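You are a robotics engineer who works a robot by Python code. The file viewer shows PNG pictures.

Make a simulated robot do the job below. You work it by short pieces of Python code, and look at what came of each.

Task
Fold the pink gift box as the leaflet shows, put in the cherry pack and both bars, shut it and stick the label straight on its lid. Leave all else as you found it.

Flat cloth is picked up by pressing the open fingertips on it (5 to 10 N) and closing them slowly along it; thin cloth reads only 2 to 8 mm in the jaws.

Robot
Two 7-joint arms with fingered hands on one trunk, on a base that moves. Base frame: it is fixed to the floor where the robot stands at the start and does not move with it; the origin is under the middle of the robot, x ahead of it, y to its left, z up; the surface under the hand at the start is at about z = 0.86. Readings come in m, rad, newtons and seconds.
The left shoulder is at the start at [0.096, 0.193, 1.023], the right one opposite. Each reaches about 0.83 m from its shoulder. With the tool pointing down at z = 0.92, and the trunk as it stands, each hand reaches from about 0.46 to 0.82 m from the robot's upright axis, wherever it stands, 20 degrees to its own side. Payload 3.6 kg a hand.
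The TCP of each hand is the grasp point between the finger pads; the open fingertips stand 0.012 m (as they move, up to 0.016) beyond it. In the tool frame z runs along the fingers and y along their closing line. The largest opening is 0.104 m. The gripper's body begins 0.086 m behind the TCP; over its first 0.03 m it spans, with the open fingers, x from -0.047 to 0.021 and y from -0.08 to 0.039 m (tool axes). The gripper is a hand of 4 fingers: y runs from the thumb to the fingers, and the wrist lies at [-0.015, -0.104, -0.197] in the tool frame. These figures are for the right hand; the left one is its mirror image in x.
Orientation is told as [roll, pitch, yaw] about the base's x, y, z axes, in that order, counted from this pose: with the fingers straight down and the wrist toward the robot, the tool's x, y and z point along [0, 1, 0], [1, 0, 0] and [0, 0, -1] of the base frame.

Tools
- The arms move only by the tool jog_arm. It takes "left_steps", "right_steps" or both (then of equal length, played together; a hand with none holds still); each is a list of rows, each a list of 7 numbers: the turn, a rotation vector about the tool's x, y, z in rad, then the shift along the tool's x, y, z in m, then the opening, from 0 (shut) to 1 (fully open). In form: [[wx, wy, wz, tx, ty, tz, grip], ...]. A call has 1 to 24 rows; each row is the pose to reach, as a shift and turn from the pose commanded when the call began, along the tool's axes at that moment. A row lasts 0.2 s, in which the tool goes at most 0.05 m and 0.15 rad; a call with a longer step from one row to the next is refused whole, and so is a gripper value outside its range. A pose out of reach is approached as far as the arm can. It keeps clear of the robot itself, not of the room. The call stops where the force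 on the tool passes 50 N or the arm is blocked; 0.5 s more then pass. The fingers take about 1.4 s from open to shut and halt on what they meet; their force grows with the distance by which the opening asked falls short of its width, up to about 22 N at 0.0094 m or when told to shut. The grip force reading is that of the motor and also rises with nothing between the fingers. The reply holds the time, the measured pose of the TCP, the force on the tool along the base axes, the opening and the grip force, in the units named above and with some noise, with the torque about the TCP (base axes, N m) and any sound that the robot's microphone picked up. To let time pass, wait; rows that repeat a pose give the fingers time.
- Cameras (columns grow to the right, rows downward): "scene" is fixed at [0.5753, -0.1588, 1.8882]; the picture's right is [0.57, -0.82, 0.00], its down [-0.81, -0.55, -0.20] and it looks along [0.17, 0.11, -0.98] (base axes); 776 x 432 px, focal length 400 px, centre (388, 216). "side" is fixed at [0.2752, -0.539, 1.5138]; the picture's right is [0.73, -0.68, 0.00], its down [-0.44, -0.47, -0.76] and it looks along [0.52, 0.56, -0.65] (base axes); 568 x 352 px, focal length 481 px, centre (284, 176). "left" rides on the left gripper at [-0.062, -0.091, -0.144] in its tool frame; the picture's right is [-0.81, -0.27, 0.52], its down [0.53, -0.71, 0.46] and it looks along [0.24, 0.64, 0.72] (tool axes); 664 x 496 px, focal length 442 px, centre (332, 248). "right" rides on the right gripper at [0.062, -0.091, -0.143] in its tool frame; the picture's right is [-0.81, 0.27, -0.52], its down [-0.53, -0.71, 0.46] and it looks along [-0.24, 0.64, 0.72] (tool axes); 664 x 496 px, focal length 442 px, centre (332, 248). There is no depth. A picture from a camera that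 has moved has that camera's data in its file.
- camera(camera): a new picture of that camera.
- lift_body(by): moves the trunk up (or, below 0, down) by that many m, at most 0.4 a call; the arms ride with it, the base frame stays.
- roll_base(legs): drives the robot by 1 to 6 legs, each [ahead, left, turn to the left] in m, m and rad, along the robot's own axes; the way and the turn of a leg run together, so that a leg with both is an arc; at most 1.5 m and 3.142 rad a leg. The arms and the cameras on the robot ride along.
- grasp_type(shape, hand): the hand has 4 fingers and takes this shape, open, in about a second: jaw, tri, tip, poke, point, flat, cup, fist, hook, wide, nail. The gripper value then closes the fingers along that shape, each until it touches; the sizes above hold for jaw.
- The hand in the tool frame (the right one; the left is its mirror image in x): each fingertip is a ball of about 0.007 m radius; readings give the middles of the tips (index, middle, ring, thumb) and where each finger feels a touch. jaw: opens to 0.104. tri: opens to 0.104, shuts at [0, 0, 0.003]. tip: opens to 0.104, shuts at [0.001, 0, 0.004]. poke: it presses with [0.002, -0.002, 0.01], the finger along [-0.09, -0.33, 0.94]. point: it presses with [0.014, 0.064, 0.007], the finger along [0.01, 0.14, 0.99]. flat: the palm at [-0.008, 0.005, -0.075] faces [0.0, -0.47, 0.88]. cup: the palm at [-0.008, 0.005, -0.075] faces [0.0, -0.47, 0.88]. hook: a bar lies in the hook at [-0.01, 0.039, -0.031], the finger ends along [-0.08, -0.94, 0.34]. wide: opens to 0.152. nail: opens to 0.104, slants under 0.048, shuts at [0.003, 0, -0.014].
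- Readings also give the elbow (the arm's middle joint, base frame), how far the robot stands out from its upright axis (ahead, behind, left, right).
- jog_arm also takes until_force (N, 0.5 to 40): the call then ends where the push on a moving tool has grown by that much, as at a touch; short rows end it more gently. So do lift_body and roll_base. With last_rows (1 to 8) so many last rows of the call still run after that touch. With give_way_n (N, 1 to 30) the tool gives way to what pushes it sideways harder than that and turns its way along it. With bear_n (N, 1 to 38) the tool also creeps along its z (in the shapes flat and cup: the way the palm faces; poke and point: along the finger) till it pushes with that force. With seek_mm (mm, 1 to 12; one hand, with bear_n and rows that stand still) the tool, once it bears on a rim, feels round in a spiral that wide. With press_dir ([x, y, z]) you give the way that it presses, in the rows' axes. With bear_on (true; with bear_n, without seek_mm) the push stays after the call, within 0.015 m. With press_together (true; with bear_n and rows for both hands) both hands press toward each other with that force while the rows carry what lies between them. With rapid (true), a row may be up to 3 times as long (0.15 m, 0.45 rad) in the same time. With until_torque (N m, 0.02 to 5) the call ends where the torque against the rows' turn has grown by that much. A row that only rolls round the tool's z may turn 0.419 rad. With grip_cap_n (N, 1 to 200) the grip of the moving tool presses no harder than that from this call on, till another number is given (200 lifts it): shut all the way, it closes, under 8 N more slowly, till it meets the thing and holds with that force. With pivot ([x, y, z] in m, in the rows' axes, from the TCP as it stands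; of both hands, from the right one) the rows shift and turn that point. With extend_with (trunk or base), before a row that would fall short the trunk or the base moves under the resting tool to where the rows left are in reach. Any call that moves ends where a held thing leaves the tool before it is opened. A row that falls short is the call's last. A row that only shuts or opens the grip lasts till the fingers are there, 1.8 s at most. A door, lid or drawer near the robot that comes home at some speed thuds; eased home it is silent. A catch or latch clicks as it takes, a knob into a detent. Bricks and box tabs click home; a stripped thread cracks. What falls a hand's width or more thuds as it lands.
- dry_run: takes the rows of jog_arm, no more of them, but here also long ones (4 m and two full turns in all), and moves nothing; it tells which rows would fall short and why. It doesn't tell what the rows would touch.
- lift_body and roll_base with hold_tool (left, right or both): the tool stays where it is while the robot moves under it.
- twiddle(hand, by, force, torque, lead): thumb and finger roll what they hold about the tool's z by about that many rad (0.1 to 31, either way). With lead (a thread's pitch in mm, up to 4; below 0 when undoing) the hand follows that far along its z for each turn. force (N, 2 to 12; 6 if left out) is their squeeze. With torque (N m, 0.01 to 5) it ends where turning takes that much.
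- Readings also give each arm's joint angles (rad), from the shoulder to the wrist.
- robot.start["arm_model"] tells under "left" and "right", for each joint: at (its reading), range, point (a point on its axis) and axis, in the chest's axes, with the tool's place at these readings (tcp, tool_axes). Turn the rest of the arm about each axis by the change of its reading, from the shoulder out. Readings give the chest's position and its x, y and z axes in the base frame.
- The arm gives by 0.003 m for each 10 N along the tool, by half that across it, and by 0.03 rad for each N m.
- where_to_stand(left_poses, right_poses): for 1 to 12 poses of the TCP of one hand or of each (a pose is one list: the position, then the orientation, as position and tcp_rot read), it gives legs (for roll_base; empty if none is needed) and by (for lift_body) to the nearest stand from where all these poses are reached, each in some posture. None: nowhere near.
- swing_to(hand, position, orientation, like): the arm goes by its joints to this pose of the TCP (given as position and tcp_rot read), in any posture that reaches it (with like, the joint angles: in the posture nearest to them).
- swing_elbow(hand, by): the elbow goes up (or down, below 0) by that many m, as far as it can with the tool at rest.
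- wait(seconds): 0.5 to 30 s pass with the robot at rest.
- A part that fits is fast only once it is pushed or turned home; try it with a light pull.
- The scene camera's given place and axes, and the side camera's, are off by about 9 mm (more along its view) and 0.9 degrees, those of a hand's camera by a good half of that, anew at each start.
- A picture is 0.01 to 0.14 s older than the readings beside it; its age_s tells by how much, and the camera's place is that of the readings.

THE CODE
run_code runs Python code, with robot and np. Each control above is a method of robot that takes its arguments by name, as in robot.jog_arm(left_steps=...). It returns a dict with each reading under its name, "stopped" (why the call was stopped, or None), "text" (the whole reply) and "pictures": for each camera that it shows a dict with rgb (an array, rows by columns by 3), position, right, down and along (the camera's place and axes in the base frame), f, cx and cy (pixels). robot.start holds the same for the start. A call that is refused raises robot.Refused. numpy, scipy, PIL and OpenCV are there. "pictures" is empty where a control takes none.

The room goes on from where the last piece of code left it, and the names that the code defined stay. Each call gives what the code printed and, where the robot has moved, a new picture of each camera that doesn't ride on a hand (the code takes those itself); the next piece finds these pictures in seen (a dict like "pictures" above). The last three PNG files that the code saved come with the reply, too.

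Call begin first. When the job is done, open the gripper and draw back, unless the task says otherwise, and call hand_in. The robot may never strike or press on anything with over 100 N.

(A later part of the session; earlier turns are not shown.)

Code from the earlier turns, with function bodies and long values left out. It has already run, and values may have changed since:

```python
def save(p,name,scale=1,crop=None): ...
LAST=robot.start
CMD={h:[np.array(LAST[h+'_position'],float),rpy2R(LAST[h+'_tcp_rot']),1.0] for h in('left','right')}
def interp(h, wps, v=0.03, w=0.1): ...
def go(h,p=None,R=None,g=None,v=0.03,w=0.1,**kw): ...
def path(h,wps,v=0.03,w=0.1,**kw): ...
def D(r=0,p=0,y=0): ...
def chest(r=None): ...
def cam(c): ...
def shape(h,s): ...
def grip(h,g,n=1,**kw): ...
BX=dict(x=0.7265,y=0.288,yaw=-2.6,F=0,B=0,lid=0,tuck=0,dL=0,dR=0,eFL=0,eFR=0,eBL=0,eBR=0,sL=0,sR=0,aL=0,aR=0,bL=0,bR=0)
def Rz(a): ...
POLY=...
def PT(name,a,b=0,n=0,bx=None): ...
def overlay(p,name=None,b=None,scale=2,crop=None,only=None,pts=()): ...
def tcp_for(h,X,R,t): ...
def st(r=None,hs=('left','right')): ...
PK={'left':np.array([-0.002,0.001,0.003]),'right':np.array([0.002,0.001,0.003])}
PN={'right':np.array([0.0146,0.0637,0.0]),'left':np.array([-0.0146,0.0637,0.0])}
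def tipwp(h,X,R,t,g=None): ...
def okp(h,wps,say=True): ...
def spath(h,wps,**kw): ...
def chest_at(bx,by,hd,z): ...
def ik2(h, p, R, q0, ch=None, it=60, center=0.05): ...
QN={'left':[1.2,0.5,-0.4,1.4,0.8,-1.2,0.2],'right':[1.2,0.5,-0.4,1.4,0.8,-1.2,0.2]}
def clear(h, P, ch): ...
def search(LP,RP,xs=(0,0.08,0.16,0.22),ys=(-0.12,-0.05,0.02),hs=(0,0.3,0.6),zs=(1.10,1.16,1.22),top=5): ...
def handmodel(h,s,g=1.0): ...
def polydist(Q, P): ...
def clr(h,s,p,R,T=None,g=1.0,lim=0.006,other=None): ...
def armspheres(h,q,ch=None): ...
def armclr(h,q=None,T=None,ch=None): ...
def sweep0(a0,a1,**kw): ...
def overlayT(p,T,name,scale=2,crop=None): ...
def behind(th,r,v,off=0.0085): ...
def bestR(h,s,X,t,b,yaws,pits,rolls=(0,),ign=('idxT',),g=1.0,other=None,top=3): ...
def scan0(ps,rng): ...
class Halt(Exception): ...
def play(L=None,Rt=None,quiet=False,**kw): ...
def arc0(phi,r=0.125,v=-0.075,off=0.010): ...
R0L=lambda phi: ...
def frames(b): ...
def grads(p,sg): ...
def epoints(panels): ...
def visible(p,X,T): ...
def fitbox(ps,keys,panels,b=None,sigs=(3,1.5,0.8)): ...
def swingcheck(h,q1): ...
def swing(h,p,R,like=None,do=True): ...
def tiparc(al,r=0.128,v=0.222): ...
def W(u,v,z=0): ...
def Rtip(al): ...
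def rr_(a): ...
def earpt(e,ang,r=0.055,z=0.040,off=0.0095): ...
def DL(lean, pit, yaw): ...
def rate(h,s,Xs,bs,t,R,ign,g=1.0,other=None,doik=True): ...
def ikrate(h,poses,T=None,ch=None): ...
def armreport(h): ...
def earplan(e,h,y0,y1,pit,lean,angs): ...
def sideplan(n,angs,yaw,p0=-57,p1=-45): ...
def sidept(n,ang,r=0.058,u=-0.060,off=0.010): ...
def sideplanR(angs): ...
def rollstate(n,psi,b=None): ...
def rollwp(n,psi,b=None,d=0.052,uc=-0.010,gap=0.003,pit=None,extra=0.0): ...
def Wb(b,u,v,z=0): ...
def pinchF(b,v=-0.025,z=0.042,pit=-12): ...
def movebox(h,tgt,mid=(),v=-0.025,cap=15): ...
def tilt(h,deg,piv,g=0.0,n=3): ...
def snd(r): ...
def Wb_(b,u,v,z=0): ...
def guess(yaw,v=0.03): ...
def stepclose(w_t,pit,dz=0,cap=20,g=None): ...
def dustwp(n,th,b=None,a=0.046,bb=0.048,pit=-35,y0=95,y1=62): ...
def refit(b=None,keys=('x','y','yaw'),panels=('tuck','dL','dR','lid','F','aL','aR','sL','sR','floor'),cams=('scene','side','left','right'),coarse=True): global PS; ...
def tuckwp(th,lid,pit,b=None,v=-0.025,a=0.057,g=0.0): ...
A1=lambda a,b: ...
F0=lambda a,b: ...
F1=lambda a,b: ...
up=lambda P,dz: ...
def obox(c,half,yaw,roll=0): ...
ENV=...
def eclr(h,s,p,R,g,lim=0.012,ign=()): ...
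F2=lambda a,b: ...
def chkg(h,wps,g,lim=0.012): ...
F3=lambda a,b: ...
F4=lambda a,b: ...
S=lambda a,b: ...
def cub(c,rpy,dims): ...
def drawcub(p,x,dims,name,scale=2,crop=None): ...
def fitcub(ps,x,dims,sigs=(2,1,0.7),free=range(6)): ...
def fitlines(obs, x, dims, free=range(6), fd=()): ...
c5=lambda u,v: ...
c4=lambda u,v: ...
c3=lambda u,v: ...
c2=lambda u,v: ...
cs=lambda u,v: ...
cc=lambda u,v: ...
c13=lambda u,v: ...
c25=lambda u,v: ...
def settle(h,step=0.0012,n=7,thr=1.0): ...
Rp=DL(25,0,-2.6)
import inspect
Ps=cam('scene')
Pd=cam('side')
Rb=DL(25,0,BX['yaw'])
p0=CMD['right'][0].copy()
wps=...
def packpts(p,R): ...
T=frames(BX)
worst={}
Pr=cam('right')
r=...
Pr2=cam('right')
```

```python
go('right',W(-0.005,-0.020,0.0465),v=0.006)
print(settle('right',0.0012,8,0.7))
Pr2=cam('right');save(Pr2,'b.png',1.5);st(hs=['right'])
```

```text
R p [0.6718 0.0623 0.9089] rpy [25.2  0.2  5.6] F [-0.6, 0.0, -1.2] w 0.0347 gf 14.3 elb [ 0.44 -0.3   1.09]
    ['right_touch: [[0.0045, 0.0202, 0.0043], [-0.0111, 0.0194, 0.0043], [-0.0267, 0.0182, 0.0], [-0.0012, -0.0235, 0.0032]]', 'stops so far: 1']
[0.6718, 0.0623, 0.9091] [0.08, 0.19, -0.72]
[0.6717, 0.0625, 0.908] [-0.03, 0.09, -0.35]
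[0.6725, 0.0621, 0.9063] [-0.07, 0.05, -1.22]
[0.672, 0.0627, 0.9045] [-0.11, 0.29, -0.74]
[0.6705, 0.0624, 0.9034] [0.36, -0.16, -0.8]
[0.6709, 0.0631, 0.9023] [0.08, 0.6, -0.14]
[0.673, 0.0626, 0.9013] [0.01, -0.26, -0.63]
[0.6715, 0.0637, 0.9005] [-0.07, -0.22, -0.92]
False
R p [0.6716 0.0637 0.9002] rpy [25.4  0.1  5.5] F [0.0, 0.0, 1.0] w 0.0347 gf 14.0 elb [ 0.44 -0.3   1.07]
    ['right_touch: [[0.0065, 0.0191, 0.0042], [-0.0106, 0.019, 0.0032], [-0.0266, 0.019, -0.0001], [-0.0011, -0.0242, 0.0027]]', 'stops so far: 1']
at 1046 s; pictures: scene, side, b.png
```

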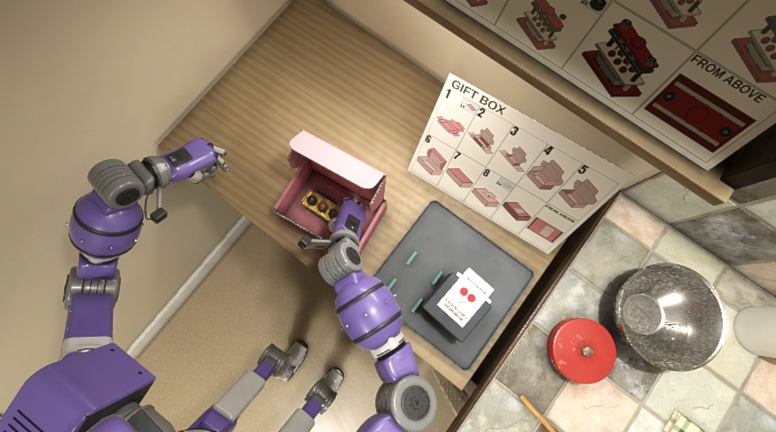

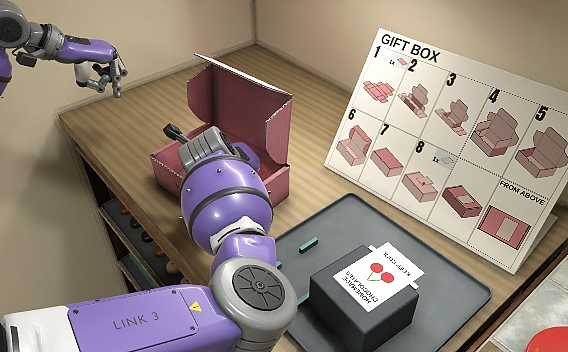

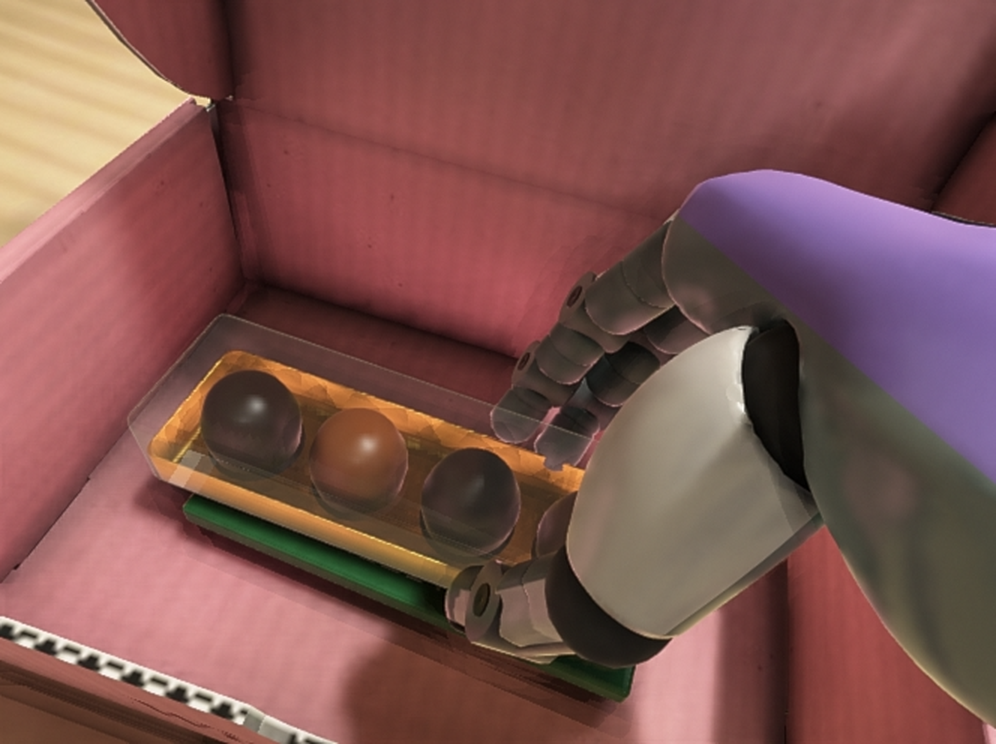

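```python
print(settle('right',0.001,5,0.7))
Pr2=cam('right');save(Pr2,'b.png',1.5);st(hs=['right'])
```

```text
[0.6714, 0.0637, 0.9002] [-0.07, -0.23, 1.38]
True
R p [0.6714 0.0637 0.9002] rpy [25.4  0.1  5.5] F [0.1, 0.1, 1.2] w 0.0347 gf 14.2 elb [ 0.44 -0.3   1.07]
    ['left_mean force: [0.39, 0.42, -0.26]', 'right_mean force: [-0.07, -0.23, 1.38]', 'right_touch: [[0.006, 0.0196, 0.0041], [-0.0115, 0.0195, 0.0044], [-0.0261, 0.018, -0.0005], [-0.0014, -0.0241, 0.0032]]', 'stops so far: 1']
at 1047 s; pictures: scene, side, b.png
```

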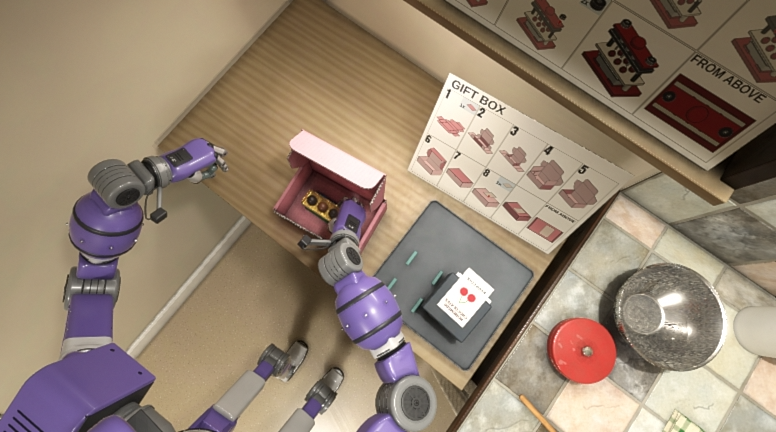

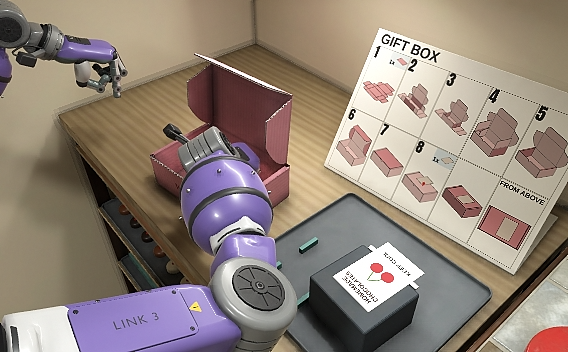

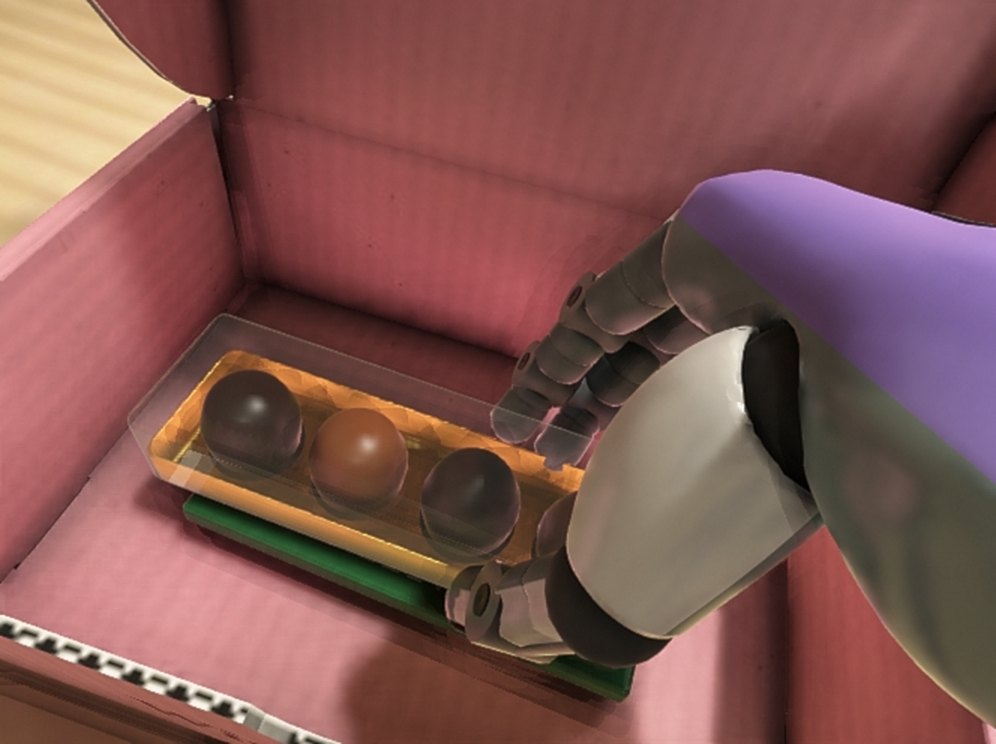

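```python
r=grip('right',0.45,2);r=grip('right',0.58,3);print(snd(r))
wps=[(W(-0.006,-0.022,0.065),Rb,0.58),(W(-0.012,-0.022,0.09),Rb,0.58),(W(-0.05,-0.025,0.12),Rb,0.58),(W(-0.09,-0.04,0.14),Rb,0.58)]
print(chkg('right',wps,0.58,0.012))
r=spath('right',wps,v=0.015);print(snd(r))
Pr2=cam('right');save(Pr2,'b.png',1.5)
```

```text
R p [0.6721 0.0641 0.8983] rpy [25.3  0.2  5.5] F [-0.1, -0.5, 0.1] w 0.0466 gf 0.1 elb [ 0.44 -0.3   1.07]
    ['left_mean force: [0.0, -0.06, 0.04]', 'right_mean force: [0.02, -0.05, 0.76]', 'stops so far: 1']
R p [0.6721 0.0641 0.8984] rpy [25.4  0.2  5.5] F [-0.1, 1.4, 0.1] w 0.0586 gf 0.1 elb [ 0.44 -0.3   1.07]
    ['left_mean force: [0.13, 0.1, -0.1]', 'right_mean force: [0.1, 0.12, -0.02]', 'stops so far: 1']
[]
{'dR:palmT': 8}
R p [0.5903 0.0353 1.0011] rpy [25.4  0.1  5.4] F [-0.3, 0.1, 0.4] w 0.0586 gf 0.1 elb [ 0.44 -0.35  1.11]
    ['stops so far: 1']
[]
at 1052 s; pictures: scene, side, b.png
```

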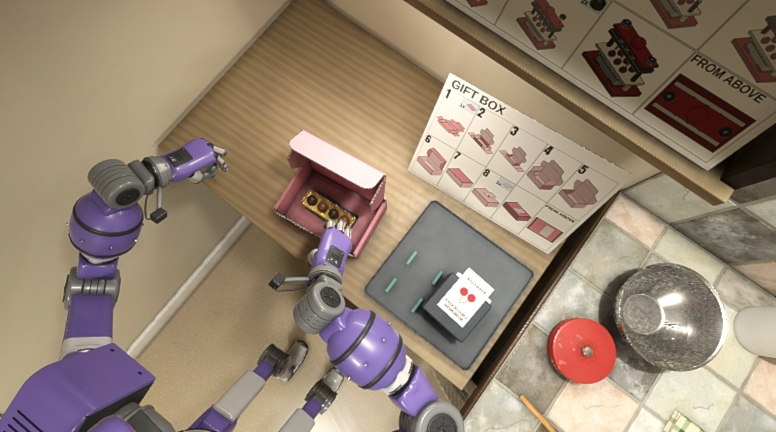

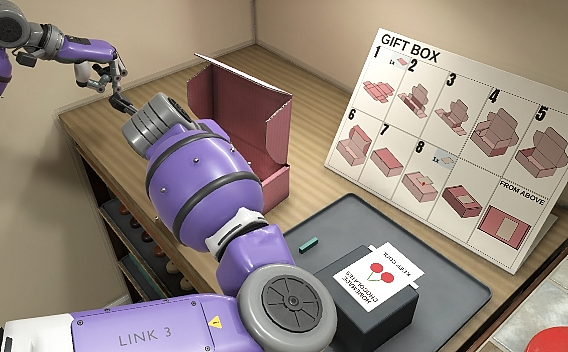

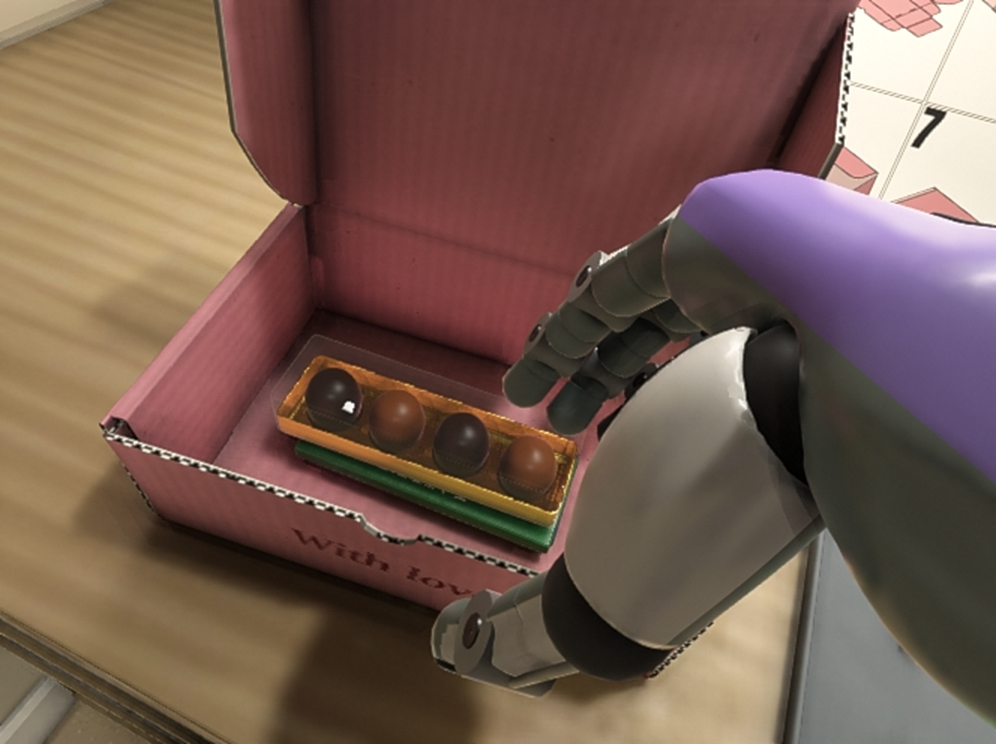

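```python
print(chest()[0],LAST['stands out'])
print(QN)
R1=D(0,-25,25)
wps=[(np.array([0.58,-0.03,1.05]),DL(10,-12,18),0.58),(np.array([0.60,-0.06,1.13]),R1,0.58)]
print(chkg('right',wps,0.58,0.02))
r=spath('right',wps,v=0.03);shape('right','poke');st();print(LAST['right_joint angles'])
PS=refit(keys=('x','y','yaw','lid','tuck','dL','dR'),coarse=False)
overlay(PS[3],'a.png',scale=1.5);overlay(PS[2],'b.png',scale=1.5)
```

```text
[ 0.142  -0.0582  1.221 ] [0.561, 0.26, 0.504, 0.355]
{'left': [1.2, 0.5, -0.4, 1.4, 0.8, -1.2, 0.2], 'right': [1.2, 0.5, -0.4, 1.4, 0.8, -1.2, 0.2]}
{}
R p [ 0.5996 -0.0602  1.1288] rpy [  0.2 -24.6  25.2] F [-0.5, 0.7, 0.0] w 0.0586 gf 0.1 elb [ 0.42 -0.43  1.2 ]
    ['stops so far: 1']
L p [0.5988 0.3116 1.0186] rpy [ -0.5 -12.  -11.9] F [0.7, -0.4, -0.3] w 0.0001 gf 0.0 elb [0.23 0.37 1.02]
R p [ 0.5997 -0.06    1.1286] rpy [  0.4 -24.8  25. ] F [-0.3, 0.2, 0.1] w 0.0 gf 0.0 elb [ 0.42 -0.43  1.2 ]
    ['stops so far: 1']
[1.894, 0.691, -1.267, 2.271, 0.698, -1.318, 1.154]
{'x': 0.6753, 'y': 0.0831, 'yaw': 5.4, 'lid': -4.7, 'tuck': 66.7, 'dL': 87.0, 'dR': 85.8}
at 1056 s; pictures: scene, side, a.png, b.png
```

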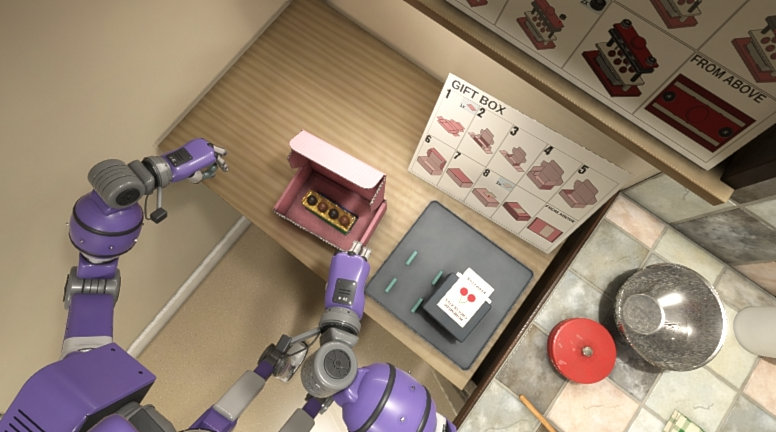

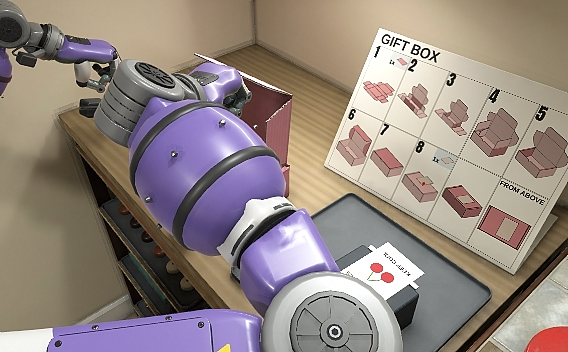

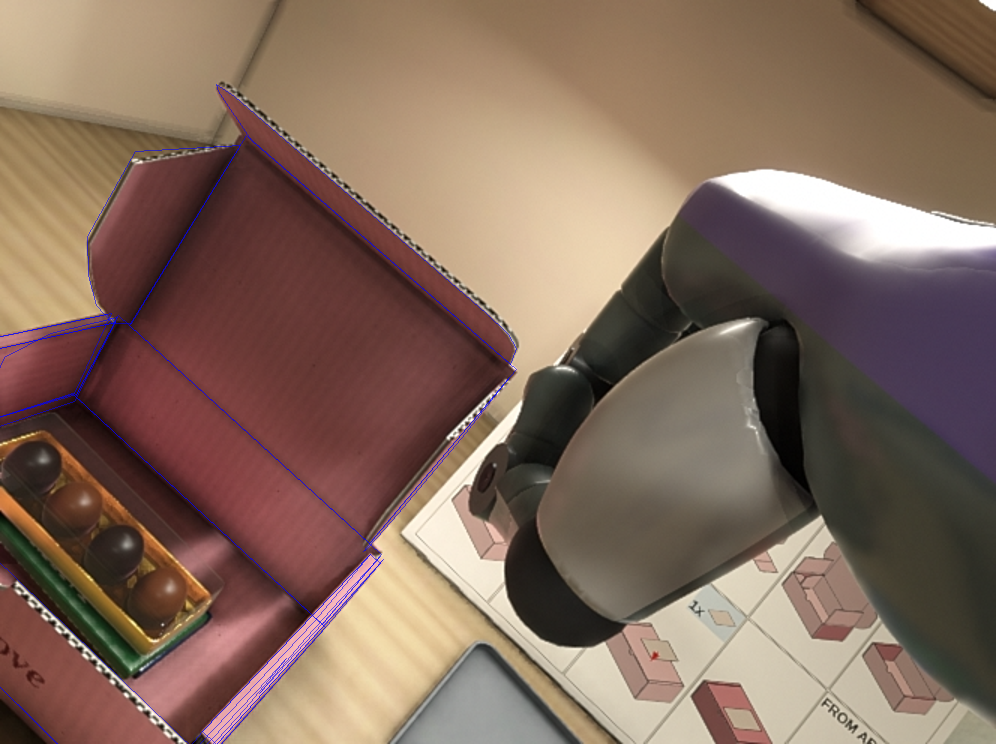

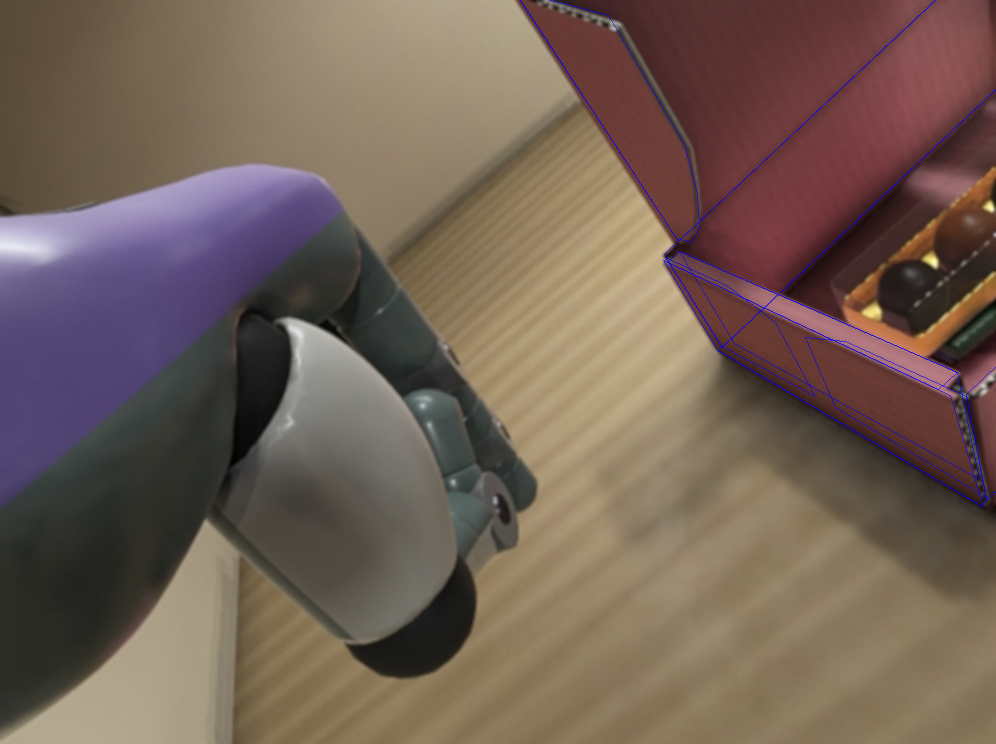

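```python
BX['dL']=87;BX['dR']=87;BX['tuck']=65.5
def pushwp(lid,tk,s,pit,yaw=28,v=0.0,off=0.0,b=None):
    bs=dict(b or BX,lid=lid,tuck=tk)
    return tipwp('right',PT('tuck',s,v,-0.0085-off,bs),D(0,pit,yaw),PK['right'],1.0)
def tipuz(lid,tk,b=None):
    b=b or BX; X=PT('tuck',0.068,0,0,dict(b,lid=lid,tuck=tk)); q=Rz(-b['yaw'])@(X-Wb_(b,0,0,0)); return q.round(4)
print('F top',Rz(-BX['yaw'])@(PT('F',0.072)-W(0,0,0)),'B top',Rz(-BX['yaw'])@(PT('B',0.073)-W(0,0,0)))
seq=[(-4.5,65.5,0.053,-22),(10,67,0.052,-25),(25,70,0.051,-29),(40,74,0.050,-34),(52,80,0.049,-39),(58,92,0.047,-43),(62,106,0.045,-45),(67,106,0.045,-46),(73,103,0.044,-48)]
q=np.array(LAST['right_joint angles'])
for lid,tk,s,pit in seq:
    p,R,_=pushwp(lid,tk,s,pit);bs=dict(BX,lid=lid,tuck=tk)
    q,err,mg,P=ik2('right',p,R,q)
    print(lid,tk,p.round(3),'tip',tipuz(lid,tk),clr('right','poke',p,R,bs,1.0,0.008),q.round(2),'%.3f %.2f'%(err,mg),P[3].round(2))
bs=dict(BX,lid=52,tuck=80)
for lean,pit,yaw in[(0,-10,-75),(0,-25,-75),(0,-35,-70),(10,-25,-70),(0,-40,-65),(-10,-25,-60),(-20,-25,-45)]:
    R=DL(lean,pit,yaw);p=tcp_for('left',PT('B',0.05,0.01,-0.0085,bs),R,PK['left'])
    q,err,mg,P=ik2('left',p,R,QN['left'])
    print(lean,pit,yaw,p.round(3),clr('left','poke',p,R,bs,1.0,0.012),q.round(2),'%.3f %.2f'%(err,mg),P[3].round(2))
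```

```text
F top [-0.0781 -0.      0.0719] B top [0.0783 0.     0.0729]
-4.5 65.5 [0.731 0.086 1.117] tip [0.0396 0.     0.2532] {'tuck:idxT': 0} [ 1.93  0.14 -1.33  1.42  0.72 -1.06  0.9 ] 0.000 0.54 [ 0.47 -0.27  1.2 ]
10 67 [0.687 0.082 1.104] tip [-0.0048  0.      0.2361] {'tuck:idxT': 0} [ 1.88  0.22 -1.35  1.68  0.57 -1.15  1.06] 0.000 0.62 [ 0.47 -0.29  1.18]
25 70 [0.647 0.078 1.078] tip [-0.0441  0.      0.2054] {'tuck:idxT': 0} [ 1.78  0.27 -1.38  1.89  0.37 -1.23  1.19] 0.000 0.62 [ 0.46 -0.31  1.15]
40 74 [0.615 0.075 1.043] tip [-0.0727  0.      0.1647] {'tuck:idxT': 0} [ 1.61  0.3  -1.42  2.03  0.11 -1.27  1.25] 0.000 0.49 [ 0.45 -0.32  1.1 ]
52 80 [0.599 0.073 1.008] tip [-0.0843  0.      0.1256] {'tuck:idxT': 0} [ 1.42  0.32 -1.42  2.06 -0.16 -1.23  1.25] 0.000 0.45 [ 0.42 -0.32  1.05]
58 92 [0.601 0.073 0.985] tip [-0.0779  0.      0.0993] {'tuck:idxT': 0} [ 1.27  0.33 -1.38  2.02 -0.35 -1.12  1.24] 0.000 0.50 [ 0.39 -0.32  1.01]
62 106 [0.608 0.074 0.97 ] tip [-0.064   0.      0.0822] {'lid:ring': 8, 'tuck:idxT': 0, 'tuck:ring': 8} [ 1.18  0.32 -1.33  1.96 -0.45 -1.03  1.23] 0.000 0.55 [ 0.38 -0.32  0.99]
67 106 [0.605 0.074 0.957] tip [-0.0643  0.      0.0697] {'lid:mid': 6, 'lid:ring': 4, 'tuck:idxT': 0, 'tuck:mid': 6, 'tuck:ring': 4} [ 1.1   0.31 -1.3   1.94 -0.52 -0.98  1.22] 0.000 0.57 [ 0.36 -0.32  0.98]
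73 103 [0.602 0.073 0.943] tip [-0.0667  0.      0.0552] {'F:idxT': 2, 'lid:mid': 5, 'lid:ring': 3, 'tuck:idxT': 0, 'tuck:mid': 5, 'tuck:ring': 3} [ 1.01  0.3  -1.27  1.91 -0.63 -0.91  1.25] 0.000 0.60 [ 0.34 -0.32  0.96]
0 -10 -75 [0.761 0.103 0.914] {'B:idx': -2, 'B:idxT': -1, 'B:th': -5, 'B:th2': -8, 'B:thT': 10, 'lid:idx': -2, 'lid:idxT': 5, 'lid:th': -10, 'lid:th2': -7, 'lid:thT': 7} [ 1.64  0.27 -0.57  0.35  1.44 -1.39 -1.48] 0.000 0.00 [0.46 0.2  1.13]
0 -25 -75 [0.761 0.104 0.913] {'B:idx': -3, 'B:idxT': -2, 'B:mid2': 11, 'B:th': -6, 'B:th2': -7, 'B:thT': 6, 'lid:idx': -3, 'lid:idxT': 4, 'lid:mid2': 11, 'lid:th': -13, 'lid:th2': -7, 'lid:thT': 2} [ 1.67  0.26 -0.4   0.09  1.57 -1.43 -1.76] 0.007 -0.26 [0.46 0.2  1.14]
0 -35 -70 [0.761 0.104 0.913] {'B:idx': -4, 'B:idxT': -2, 'B:mid': 11, 'B:mid2': 8, 'B:midT': 11, 'B:th': -3, 'B:th2': -4, 'B:thT': 2, 'lid:palm': 8, 'lid:idx': -3, 'lid:idxT': 4, 'lid:mid': 11, 'lid:mid2': 8, 'lid:midT': 11, 'lid:th': -14, 'lid:th2': -7, 'lid:thT': -3, 'dL:palm': 8, 'dL:th': 7} [ 1.51  0.31 -0.28  0.28  1.68 -1.4  -1.73] 0.000 -0.07 [0.44 0.22 1.1 ]
10 -25 -70 [0.76  0.104 0.914] {'B:idx': -7, 'B:idxT': -4, 'B:mid': 9, 'B:mid2': 7, 'B:th': 0, 'B:th2': -2, 'B:thT': 7, 'lid:palm': 9, 'lid:idx': -6, 'lid:idxT': 4, 'lid:mid': 9, 'lid:mid2': 7, 'lid:midT': 12, 'lid:th': -12, 'lid:th2': -8, 'lid:thT': -4, 'dL:palm': 9, 'dL:cam': 5} [ 1.31  0.43 -0.41  0.85  1.61 -1.22 -1.48] 0.000 0.50 [0.4  0.25 1.05]
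0 -40 -65 [0.76  0.104 0.913] {'B:idx': -5, 'B:idxT': -3, 'B:mid': 8, 'B:mid2': 4, 'B:midT': 6, 'B:th': 1, 'B:th2': -2, 'B:thT': 2, 'lid:palm': -5, 'lid:palm2': 11, 'lid:flange': 11, 'lid:idx': -5, 'lid:idxT': 4, 'lid:mid': 8, 'lid:mid2': 4, 'lid:midT': 5, 'lid:th': -15, 'lid:th2': -3, 'lid:thT': -8, 'dL:palm': -5, 'dL:flange': 11, 'dL:th': 0} [ 1.31  0.36 -0.22  0.59  1.75 -1.3  -1.6 ] 0.000 0.24 [0.41 0.24 1.05]
-10 -25 -60 [0.761 0.104 0.913] {'B:idx': 0, 'B:idxT': 0, 'B:mid2': 11, 'B:th': 0, 'B:th2': -4, 'B:thT': 6, 'lid:cam': -1, 'lid:idx': 0, 'lid:idxT': 5, 'lid:mid2': 11, 'lid:th': -13, 'lid:th2': -6, 'lid:thT': 3, 'dL:cam': -1} [ 1.39  0.38 -0.37  0.66  1.58 -1.27 -1.2 ] 0.000 0.31 [0.42 0.24 1.07]
-20 -25 -45 [0.76  0.105 0.913] {'B:idx': 2, 'B:idxT': 0, 'B:mid2': 7, 'B:midT': 11, 'B:th': 6, 'B:th2': -2, 'B:thT': 5, 'lid:palm': 8, 'lid:flange': 8, 'lid:cam': -17, 'lid:idx': 3, 'lid:idxT': 6, 'lid:mid2': 7, 'lid:midT': 10, 'lid:th': -13, 'lid:th2': -7, 'lid:thT': 2, 'tuck:cam': -8, 'dL:palm': 8, 'dL:flange': 8, 'dL:cam': -19} [ 1.22  0.42 -0.32  0.93  1.51 -1.1  -0.8 ] 0.000 0.58 [0.39 0.25 1.03]
at 1056 s; pictures: none, as the robot has not moved
```

```python
bs=dict(BX,lid=52,tuck=80);T=frames(bs)
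def stoppose(h,s,g,R,ztip,v,T=T):
    N,C,Rr=handmodel(h,s,g);Y=C@R.T;i0=N.index('idxT') if 'idxT' in N else 0
    tipi=[i for i,n in enumerate(N) if n.startswith('idx')][-1]
    p=W(0.16,v,ztip)-Y[tipi];uh=Rz(BX['yaw'])@[1,0,0]
    for k in range(12):
        X=p+Y;dB=polydist((X-T['B'][:3,3])@T['B'][:3,:3],POLY['B'])-Rr-0.0013
        p=p-uh*dB.min()
    i=dB.argmin();X=p+Y
    dl=min((polydist((X-T[k][:3,3])@T[k][:3,:3],POLY[k])-Rr-0.0013).min() for k in('lid','dL','dR','tuck'))
    return p,N[i],(Rz(-BX['yaw'])@(X[i]-W(0,0,0))).round(3),dl,(X[:,2]-Rr).min()-0.86
res=[]
for s,g in(('poke',1.0),('jaw',0.0),('point',1.0)):
  for yaw in(-90,-80,-70,-60,-50):
    for lean in(-20,-10,0,10):
      for pit in(-10,-25,-40,-55):
        for zt in (0.025,0.055):
            R=DL(lean,pit,yaw);p,n,c,dl,dt=stoppose('left',s,g,R,zt,0.01)
            if dl<0.003 or dt<0.008 or abs(c[1])>0.035: continue
            q,err,mg,P=ik2('left',p,R,QN['left'],chest_at(0.17,-0.05,0,1.22),it=25)
            res.append((round(mg,2) if err<0.003 else -1,s,yaw,lean,pit,zt,n,c,round(dl*1000),P[3].round(2)))
res.sort(key=lambda r:-r[0])
for r in res[:25]: print(r)
print(len(res))
```

```text
(-1, 'poke', -90, -20, -10, 0.025, 'idxT', array([0.084, 0.01 , 0.025]), 8, array([0.52, 0.21, 1.1 ]))
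(-1, 'poke', -90, -20, -10, 0.055, 'idxT', array([0.086, 0.01 , 0.055]), 3, array([0.52, 0.21, 1.12]))
(-1, 'poke', -90, -20, -25, 0.025, 'idxT', array([0.084, 0.01 , 0.025]), 8, array([0.53, 0.2 , 1.13]))
(-1, 'jaw', -90, -20, -10, 0.025, 'idxT', array([0.084, 0.01 , 0.025]), 11, array([0.52, 0.22, 1.11]))
(-1, 'jaw', -90, -20, -10, 0.055, 'idxT', array([0.086, 0.01 , 0.055]), 4, array([0.52, 0.22, 1.12]))
(-1, 'jaw', -90, -20, -25, 0.025, 'idxT', array([0.084, 0.01 , 0.025]), 12, array([0.53, 0.2 , 1.13]))
(-1, 'jaw', -90, -20, -25, 0.055, 'idxT', array([0.086, 0.01 , 0.055]), 5, array([0.53, 0.2 , 1.15]))
(-1, 'jaw', -90, -20, -40, 0.025, 'idxT', array([0.084, 0.01 , 0.025]), 14, array([0.52, 0.22, 1.11]))
(-1, 'jaw', -90, -20, -40, 0.055, 'idxT', array([0.086, 0.01 , 0.055]), 5, array([0.52, 0.22, 1.13]))
(-1, 'jaw', -90, -20, -55, 0.055, 'idxT', array([0.086, 0.01 , 0.055]), 5, array([0.51, 0.23, 1.09]))
(-1, 'jaw', -90, -10, -10, 0.025, 'idxT', array([0.084, 0.01 , 0.025]), 4, array([0.53, 0.19, 1.15]))
(-1, 'jaw', -90, -10, -25, 0.025, 'idxT', array([0.084, 0.01 , 0.025]), 5, array([0.52, 0.21, 1.12]))
(-1, 'jaw', -90, -10, -40, 0.025, 'idxT', array([0.084, 0.01 , 0.025]), 6, array([0.51, 0.23, 1.09]))
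(-1, 'jaw', -80, -20, -10, 0.025, 'idxT', array([0.084, 0.01 , 0.025]), 9, array([0.51, 0.22, 1.1 ]))
(-1, 'jaw', -80, -20, -10, 0.055, 'idxT', array([0.086, 0.01 , 0.055]), 5, array([0.52, 0.21, 1.13]))
(-1, 'jaw', -80, -20, -25, 0.025, 'idxT', array([0.084, 0.01 , 0.025]), 7, array([0.52, 0.21, 1.13]))
(-1, 'jaw', -80, -20, -25, 0.055, 'idxT', array([0.086, 0.01 , 0.055]), 4, array([0.52, 0.21, 1.13]))
(-1, 'point', -90, -20, -10, 0.025, 'idxT', array([0.084, 0.01 , 0.025]), 17, array([0.51, 0.24, 1.1 ]))
(-1, 'point', -90, -20, -10, 0.055, 'idxT', array([0.086, 0.01 , 0.055]), 5, array([0.51, 0.24, 1.12]))
(-1, 'point', -90, -10, -10, 0.025, 'idxT', array([0.084, 0.01 , 0.025]), 9, array([0.53, 0.21, 1.15]))
(-1, 'point', -90, -10, -25, 0.025, 'idxT', array([0.084, 0.01 , 0.025]), 12, array([0.52, 0.23, 1.12]))
(-1, 'point', -90, -10, -25, 0.055, 'idxT', array([0.086, 0.01 , 0.055]), 3, array([0.52, 0.23, 1.13]))
22
at 1056 s; pictures: none, as the robot has not moved
```

```python
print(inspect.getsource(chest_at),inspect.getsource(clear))
for z in(1.05,1.10,1.16,1.22): print(z,chest_at(0.1,0,0,z)[0].round(3))
def pushwpH(h,lid,tk,s,pit,yaw,v=0.0,off=0.0,b=None):
    bs=dict(b or BX,lid=lid,tuck=tk)
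    return tipwp(h,PT('tuck',s,v,-0.0085-off,bs),D(0,pit,yaw),PK[h],1.0)
sq=[seq[0],seq[4],seq[8]]
import time;t0=time.time()
R=DL(-10,-20,-85);pS=stoppose('left','point',1.0,R,0.035,0.01);print(pS)
print('A');search([(pS[0],R)],[pushwpH('right',*s,35) for s in sq],xs=(0.17,0.23),ys=(-0.05,0.0),hs=(-0.2,0),zs=(1.10,1.16,1.22))
R=DL(10,-20,95);pS=stoppose('right','point',1.0,R,0.035,-0.01);print(pS)
print('B');search([pushwpH('left',*s,-10) for s in sq],[(pS[0],R)],xs=(0.17,0.23),ys=(-0.14,-0.07),hs=(0.3,0.6),zs=(1.10,1.16,1.22))
print(time.time()-t0)
```

```text
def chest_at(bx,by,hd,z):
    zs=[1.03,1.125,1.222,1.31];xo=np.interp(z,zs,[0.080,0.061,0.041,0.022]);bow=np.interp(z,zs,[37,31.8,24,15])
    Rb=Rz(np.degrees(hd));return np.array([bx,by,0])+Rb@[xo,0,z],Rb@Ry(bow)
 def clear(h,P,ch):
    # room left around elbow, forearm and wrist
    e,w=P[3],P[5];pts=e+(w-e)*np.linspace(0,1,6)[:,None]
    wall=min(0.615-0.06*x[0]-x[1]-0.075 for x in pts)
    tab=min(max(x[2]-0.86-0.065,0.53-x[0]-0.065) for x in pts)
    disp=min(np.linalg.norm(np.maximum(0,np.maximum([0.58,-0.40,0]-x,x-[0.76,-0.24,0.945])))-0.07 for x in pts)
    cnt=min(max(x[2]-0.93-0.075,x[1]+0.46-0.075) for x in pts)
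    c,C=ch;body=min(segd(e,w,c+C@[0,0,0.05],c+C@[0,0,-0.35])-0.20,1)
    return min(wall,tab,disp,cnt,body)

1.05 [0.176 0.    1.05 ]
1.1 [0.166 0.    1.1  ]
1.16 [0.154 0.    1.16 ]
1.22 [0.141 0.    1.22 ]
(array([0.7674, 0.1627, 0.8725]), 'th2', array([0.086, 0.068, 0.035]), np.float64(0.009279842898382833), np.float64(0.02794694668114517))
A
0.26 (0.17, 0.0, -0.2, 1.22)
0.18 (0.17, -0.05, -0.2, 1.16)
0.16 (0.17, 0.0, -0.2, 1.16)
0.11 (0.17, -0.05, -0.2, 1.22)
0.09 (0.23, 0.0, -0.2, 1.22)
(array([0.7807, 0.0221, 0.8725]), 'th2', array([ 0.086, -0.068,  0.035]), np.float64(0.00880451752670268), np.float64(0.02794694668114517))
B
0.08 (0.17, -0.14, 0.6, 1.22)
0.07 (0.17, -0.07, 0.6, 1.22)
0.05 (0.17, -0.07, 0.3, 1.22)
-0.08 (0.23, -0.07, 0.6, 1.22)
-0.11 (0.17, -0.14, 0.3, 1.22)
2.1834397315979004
at 1056 s; pictures: none, as the robot has not moved
```

```python
bs=dict(BX,lid=52,tuck=80)
cands=[]
for yaw in(-25,-35,-45,-55):
  for lean in(-20,-10,0):
    for pit in(0,-10,-20):
        R=DL(lean,pit,yaw);p=tcp_for('left',PT('B',0.058,0.0,-0.0085,bs)+Rz(BX['yaw'])@[0,0.098,0],R,PN['left'])
        c=clr('left','point',p,R,bs,1.0,0.008);c.pop('B:idxT',None)
        q,err,mg,P=ik2('left',p,R,QN['left'],chest_at(0.13,-0.04,0,1.22),it=30)
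        print(yaw,lean,pit,{k:v for k,v in c.items() if 'idxT' not in k},'%.3f %.2f'%(err,mg),P[3].round(2))
```

```text
: 5, 'sL:idx': 5, 'sL:th2': 0, 'sL:thT': 2, 'aL:idx': 6, 'aL:th2': 0, 'aL:thT': 2, 'bL:idx': 6, 'bL:th2': 7, 'bL:thT': 6} 0.000 0.71 [0.36 0.35 1.04]
-25 -20 -10 {'B:idx': -4, 'lid:idx': -2, 'dL:idx': -1, 'dL:thT': 6, 'eBL:idx': 0, 'eBL:th2': 0, 'eBL:thT': 0, 'sL:idx': 1, 'sL:th': 5, 'sL:th2': -4, 'sL:thT': -4, 'aL:idx': 3, 'aL:th': 5, 'aL:th2': -4, 'aL:thT': -4, 'bL:idx': 3, 'bL:th2': 4, 'bL:thT': 3} 0.000 0.89 [0.32 0.36 1.01]
-25 -20 -20 {'B:idx': -6, 'lid:idx': -3, 'dL:idx': -2, 'dL:th2': 7, 'dL:thT': 5, 'eBL:idx': -3, 'eBL:th': 5, 'eBL:th2': -2, 'eBL:thT': -4, 'sL:idx': -3, 'sL:th': 2, 'sL:th2': -5, 'sL:thT': -7, 'aL:idx': -1, 'aL:th': 7, 'aL:th2': -2, 'aL:thT': -6, 'bL:idx': 0, 'bL:th2': 3, 'bL:thT': 1} 0.000 0.97 [0.29 0.36 1.  ]
-25 -10 0 {'B:idx': -2, 'lid:idx': -2, 'lid:thT': 4, 'dL:idx': -1, 'dL:th2': 5, 'dL:thT': 2, 'eBL:idx': 4, 'eBL:th2': 3, 'eBL:thT': 4, 'sL:idx': 7, 'sL:th': 6, 'sL:th2': -1, 'sL:thT': 2, 'aL:idx': 6, 'aL:th': 6, 'aL:th2': -1, 'aL:thT': 2, 'bL:idx': 6, 'bL:th2': 4, 'bL:thT': 4} 0.000 0.74 [0.35 0.36 1.04]
-25 -10 -10 {'B:idx': -5, 'lid:idx': -5, 'dL:idx': -3, 'dL:th2': 6, 'dL:thT': 3, 'eBL:idx': 1, 'eBL:th': 6, 'eBL:th2': -2, 'eBL:thT': -1, 'sL:idx': 3, 'sL:th': 3, 'sL:th2': -6, 'sL:thT': -4, 'aL:idx': 2, 'aL:th': 3, 'aL:th2': -6, 'aL:thT': -4, 'bL:idx': 2, 'bL:th2': 2, 'bL:thT': 0} 0.000 0.92 [0.31 0.37 1.02]
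-25 -10 -20 {'B:idx': -8, 'lid:idx': -6, 'dL:idx': -5, 'dL:th2': 5, 'dL:thT': 3, 'eBL:idx': -1, 'eBL:th': 5, 'eBL:th2': -3, 'eBL:thT': -6, 'sL:idx': -1, 'sL:th': 2, 'sL:th2': -6, 'sL:thT': -9, 'aL:idx': -2, 'aL:th': 7, 'aL:th2': -2, 'aL:thT': -7, 'bL:idx': -1, 'bL:th2': 2, 'bL:thT': -1} 0.000 0.88 [0.28 0.37 1.  ]
-25 0 0 {'B:idx': -3, 'lid:idx': -3, 'lid:th2': 8, 'lid:thT': 1, 'dL:idx': -2, 'dL:th2': 2, 'dL:thT': -2, 'eBL:idx': 6, 'eBL:th': 7, 'eBL:th2': 0, 'eBL:thT': 4, 'sL:th': 3, 'sL:th2': -3, 'sL:thT': 3, 'aL:idx': 6, 'aL:th': 3, 'aL:th2': -3, 'aL:thT': 2, 'bL:idx': 6, 'bL:th2': 1, 'bL:thT': 2} 0.000 0.75 [0.34 0.36 1.04]
-25 0 -10 {'B:idx': -6, 'lid:idx': -6, 'lid:thT': 8, 'dL:idx': -5, 'dL:th2': 3, 'dL:thT': 0, 'eBL:idx': 3, 'eBL:th': 4, 'eBL:th2': -4, 'eBL:thT': -2, 'sL:idx': 6, 'sL:th': 1, 'sL:th2': -8, 'sL:thT': -3, 'aL:idx': 2, 'aL:th': 1, 'aL:th2': -8, 'aL:thT': -4, 'bL:idx': 2, 'bL:th2': -1, 'bL:thT': -2} 0.000 0.81 [0.31 0.37 1.02]
-25 0 -20 {'B:idx': -9, 'lid:idx': -9, 'dL:idx': -7, 'dL:th2': 4, 'dL:thT': 1, 'eBL:idx': 1, 'eBL:th': 5, 'eBL:th2': -5, 'eBL:thT': -8, 'sL:idx': 2, 'sL:th': 2, 'sL:th2': -8, 'sL:thT': -7, 'aL:idx': -2, 'aL:th': 7, 'aL:th2': -2, 'aL:thT': -7, 'bL:idx': -2, 'bL:th2': 0, 'bL:thT': -3} 0.000 0.79 [0.28 0.37 1.01]
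-35 -20 0 {'B:idx': 1, 'lid:idx': 1, 'dL:idx': 3, 'eBL:idx': 4, 'eBL:th2': 8, 'eBL:thT': 7, 'sL:idx': 7, 'sL:th2': 4, 'sL:thT': 3, 'aL:idx': 8, 'aL:th2': 4, 'aL:thT': 3, 'bL:idx': 8} 0.000 0.62 [0.38 0.34 1.06]
-35 -20 -10 {'B:idx': -2, 'lid:idx': -1, 'dL:idx': 1, 'eBL:idx': 1, 'eBL:th2': 5, 'eBL:thT': 4, 'sL:idx': 3, 'sL:th2': 2, 'sL:thT': 0, 'aL:idx': 5, 'aL:th2': 2, 'aL:thT': 0, 'bL:idx': 5, 'bL:thT': 7} 0.000 0.77 [0.35 0.35 1.03]
-35 -20 -20 {'B:idx': -4, 'lid:idx': -2, 'dL:idx': 0, 'eBL:idx': -2, 'eBL:th2': 4, 'eBL:thT': 2, 'sL:idx': -2, 'sL:th2': 1, 'sL:thT': -1, 'aL:idx': 1, 'aL:th2': 3, 'aL:thT': -1, 'bL:idx': 3, 'bL:thT': 7} 0.000 0.93 [0.32 0.35 1.01]
-35 -10 0 {'B:idx': -1, 'lid:idx': -1, 'lid:thT': 8, 'dL:idx': 0, 'dL:thT': 7, 'eBL:idx': 4, 'eBL:th2': 6, 'eBL:thT': 6, 'sL:idx': 8, 'sL:th2': 2, 'sL:thT': 2, 'aL:idx': 7, 'aL:th2': 2, 'aL:thT': 2, 'bL:idx': 7, 'bL:thT': 7} 0.000 0.69 [0.37 0.35 1.05]
-35 -10 -10 {'B:idx': -3, 'lid:idx': -3, 'dL:idx': -2, 'eBL:idx': 1, 'eBL:th2': 3, 'eBL:thT': 2, 'sL:idx': 3, 'sL:th2': 0, 'sL:thT': -2, 'aL:idx': 4, 'aL:th2': 0, 'aL:thT': -2, 'bL:idx': 4, 'bL:th2': 8, 'bL:thT': 5} 0.000 0.86 [0.34 0.36 1.03]
-35 -10 -20 {'B:idx': -6, 'lid:idx': -4, 'dL:idx': -3, 'eBL:idx': -2, 'eBL:th2': 3, 'eBL:thT': 0, 'sL:idx': -1, 'sL:th2': 0, 'sL:thT': -3, 'aL:idx': 0, 'aL:th2': 2, 'aL:thT': -3, 'bL:idx': 1, 'bL:thT': 5} 0.000 1.03 [0.31 0.36 1.01]
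-35 0 0 {'B:idx': -3, 'lid:idx': -3, 'lid:thT': 5, 'dL:idx': -1, 'dL:th2': 8, 'dL:thT': 4, 'eBL:idx': 5, 'eBL:th2': 4, 'eBL:thT': 4, 'sL:th2': 0, 'sL:thT': 2, 'aL:idx': 6, 'aL:th2': 0, 'aL:thT': 2, 'bL:idx': 6, 'bL:th2': 6, 'bL:thT': 4} 0.000 0.75 [0.35 0.36 1.05]
-35 0 -10 {'B:idx': -5, 'lid:idx': -5, 'dL:idx': -4, 'dL:thT': 6, 'eBL:idx': 3, 'eBL:th2': 1, 'eBL:thT': 0, 'sL:idx': 5, 'sL:th2': -2, 'sL:thT': -4, 'aL:idx': 3, 'aL:th2': -2, 'aL:thT': -4, 'bL:idx': 3, 'bL:th2': 6, 'bL:thT': 2} 0.000 0.94 [0.32 0.37 1.03]
-35 0 -20 {'B:idx': -8, 'lid:idx': -7, 'dL:idx': -6, 'dL:thT': 7, 'eBL:idx': 0, 'eBL:th2': 2, 'eBL:thT': -2, 'sL:idx': 1, 'sL:th2': -1, 'sL:thT': -5, 'aL:idx': -1, 'aL:th2': 1, 'aL:thT': -4, 'bL:idx': -1, 'bL:th2': 7, 'bL:thT': 3} 0.000 0.95 [0.3  0.37 1.01]
-45 -20 0 {'B:idx': 2, 'lid:idx': 2, 'dL:idx': 4, 'eBL:idx': 5, 'sL:th2': 8, 'sL:thT': 5, 'aL:th2': 8, 'aL:thT': 5} 0.000 0.51 [0.42 0.33 1.08]
-45 -20 -10 {'B:idx': 0, 'lid:idx': 1, 'dL:idx': 2, 'eBL:idx': 2, 'eBL:thT': 7, 'sL:idx': 5, 'sL:th2': 7, 'sL:thT': 4, 'aL:idx': 7, 'aL:th2': 7, 'aL:thT': 4, 'bL:idx': 7} 0.000 0.63 [0.39 0.34 1.05]
-45 -20 -20 {'B:idx': -2, 'lid:idx': 0, 'dL:idx': 1, 'eBL:idx': -1, 'eBL:thT': 7, 'sL:idx': 0, 'sL:th2': 7, 'sL:thT': 4, 'aL:idx': 4, 'aL:thT': 4, 'bL:idx': 5} 0.000 0.71 [0.36 0.34 1.03]
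-45 -10 0 {'B:idx': 0, 'lid:idx': 0, 'dL:idx': 1, 'eBL:idx': 5, 'eBL:thT': 8, 'sL:th2': 6, 'sL:thT': 4, 'aL:idx': 8, 'aL:th2': 6, 'aL:thT': 4, 'bL:idx': 8} 0.000 0.61 [0.39 0.34 1.07]
-45 -10 -10 {'B:idx': -2, 'lid:idx': -2, 'dL:idx': 0, 'eBL:idx': 2, 'eBL:thT': 5, 'sL:idx': 4, 'sL:th2': 5, 'sL:thT': 2, 'aL:idx': 5, 'aL:th2': 5, 'aL:thT': 2, 'bL:idx': 5} 0.000 0.74 [0.36 0.35 1.04]
-45 -10 -20 {'B:idx': -4, 'lid:idx': -3, 'dL:idx': -1, 'eBL:idx': -1, 'eBL:thT': 5, 'sL:idx': 0, 'sL:th2': 6, 'sL:thT': 2, 'aL:idx': 2, 'aL:th2': 7, 'aL:thT': 2, 'bL:idx': 3} 0.000 0.85 [0.34 0.35 1.02]
-45 0 0 {'B:idx': -2, 'lid:idx': -2, 'dL:idx': -1, 'eBL:idx': 6, 'eBL:th2': 7, 'eBL:thT': 6, 'sL:th2': 3, 'sL:thT': 2, 'aL:idx': 6, 'aL:th2': 3, 'aL:thT': 2, 'bL:idx': 6, 'bL:thT': 7} 0.000 0.70 [0.37 0.36 1.06]
-45 0 -10 {'B:idx': -4, 'lid:idx': -4, 'dL:idx': -3, 'eBL:idx': 2, 'eBL:th2': 7, 'eBL:thT': 3, 'sL:idx': 5, 'sL:th2': 3, 'sL:thT': 0, 'aL:idx': 3, 'aL:th2': 3, 'aL:thT': 0, 'bL:idx': 3, 'bL:thT': 7} 0.000 0.85 [0.35 0.36 1.04]
-45 0 -20 {'B:idx': -6, 'lid:idx': -5, 'dL:idx': -4, 'eBL:idx': -1, 'eBL:th2': 8, 'eBL:thT': 4, 'sL:idx': 0, 'sL:th2': 5, 'sL:thT': 1, 'aL:idx': 0, 'aL:th2': 6, 'aL:thT': 1, 'bL:idx': 0} 0.000 0.97 [0.33 0.36 1.02]
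-55 -20 0 {'B:idx': 4, 'lid:idx': 4, 'dL:idx': 5, 'eBL:idx': 7, 'sL:thT': 7, 'aL:thT': 7} 0.000 -0.01 [0.46 0.28 1.13]
-55 -20 -10 {'B:idx': 2, 'lid:idx': 2, 'dL:idx': 4, 'eBL:idx': 4, 'sL:idx': 7, 'sL:thT': 7, 'aL:thT': 7} 0.000 0.23 [0.43 0.31 1.09]
-55 -20 -20 {'B:idx': 0, 'lid:idx': 2, 'dL:idx': 3, 'eBL:idx': 1, 'sL:idx': 3, 'sL:thT': 7, 'aL:idx': 7, 'aL:thT': 7, 'bL:idx': 7} 0.000 0.32 [0.41 0.32 1.06]
-55 -10 0 {'B:idx': 1, 'lid:idx': 1, 'dL:idx': 2, 'eBL:idx': 6, 'sL:thT': 6, 'aL:thT': 6} 0.000 0.52 [0.42 0.32 1.09]
-55 -10 -10 {'B:idx': -1, 'lid:idx': 0, 'dL:idx': 1, 'eBL:idx': 3, 'sL:idx': 6, 'sL:thT': 5, 'aL:idx': 6, 'aL:thT': 5, 'bL:idx': 6} 0.000 0.57 [0.4  0.33 1.06]
-55 -10 -20 {'B:idx': -2, 'lid:idx': -1, 'dL:idx': 0, 'eBL:idx': 0, 'sL:idx': 1, 'sL:thT': 6, 'aL:idx': 4, 'aL:thT': 6, 'bL:idx': 4} 0.000 0.57 [0.38 0.33 1.04]
-55 0 0 {'B:idx': -1, 'lid:idx': -1, 'dL:idx': 0, 'eBL:idx': 6, 'eBL:thT': 8, 'sL:th2': 7, 'sL:thT': 4, 'aL:idx': 7, 'aL:th2': 7, 'aL:thT': 4, 'bL:idx': 7} 0.000 0.63 [0.39 0.34 1.07]
-55 0 -10 {'B:idx': -3, 'lid:idx': -3, 'dL:idx': -2, 'eBL:idx': 3, 'eBL:thT': 7, 'sL:idx': 5, 'sL:th2': 8, 'sL:thT': 3, 'aL:idx': 4, 'aL:th2': 8, 'aL:thT': 3, 'bL:idx': 4} 0.000 0.72 [0.37 0.35 1.05]
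-55 0 -20 {'B:idx': -5, 'lid:idx': -4, 'dL:idx': -2, 'eBL:idx': -1, 'eBL:thT': 8, 'sL:idx': 0, 'sL:thT': 5, 'aL:idx': 2, 'aL:thT': 5, 'bL:idx': 2} 0.000 0.76 [0.36 0.34 1.03]
at 1056 s; pictures: none, as the robot has not moved
```

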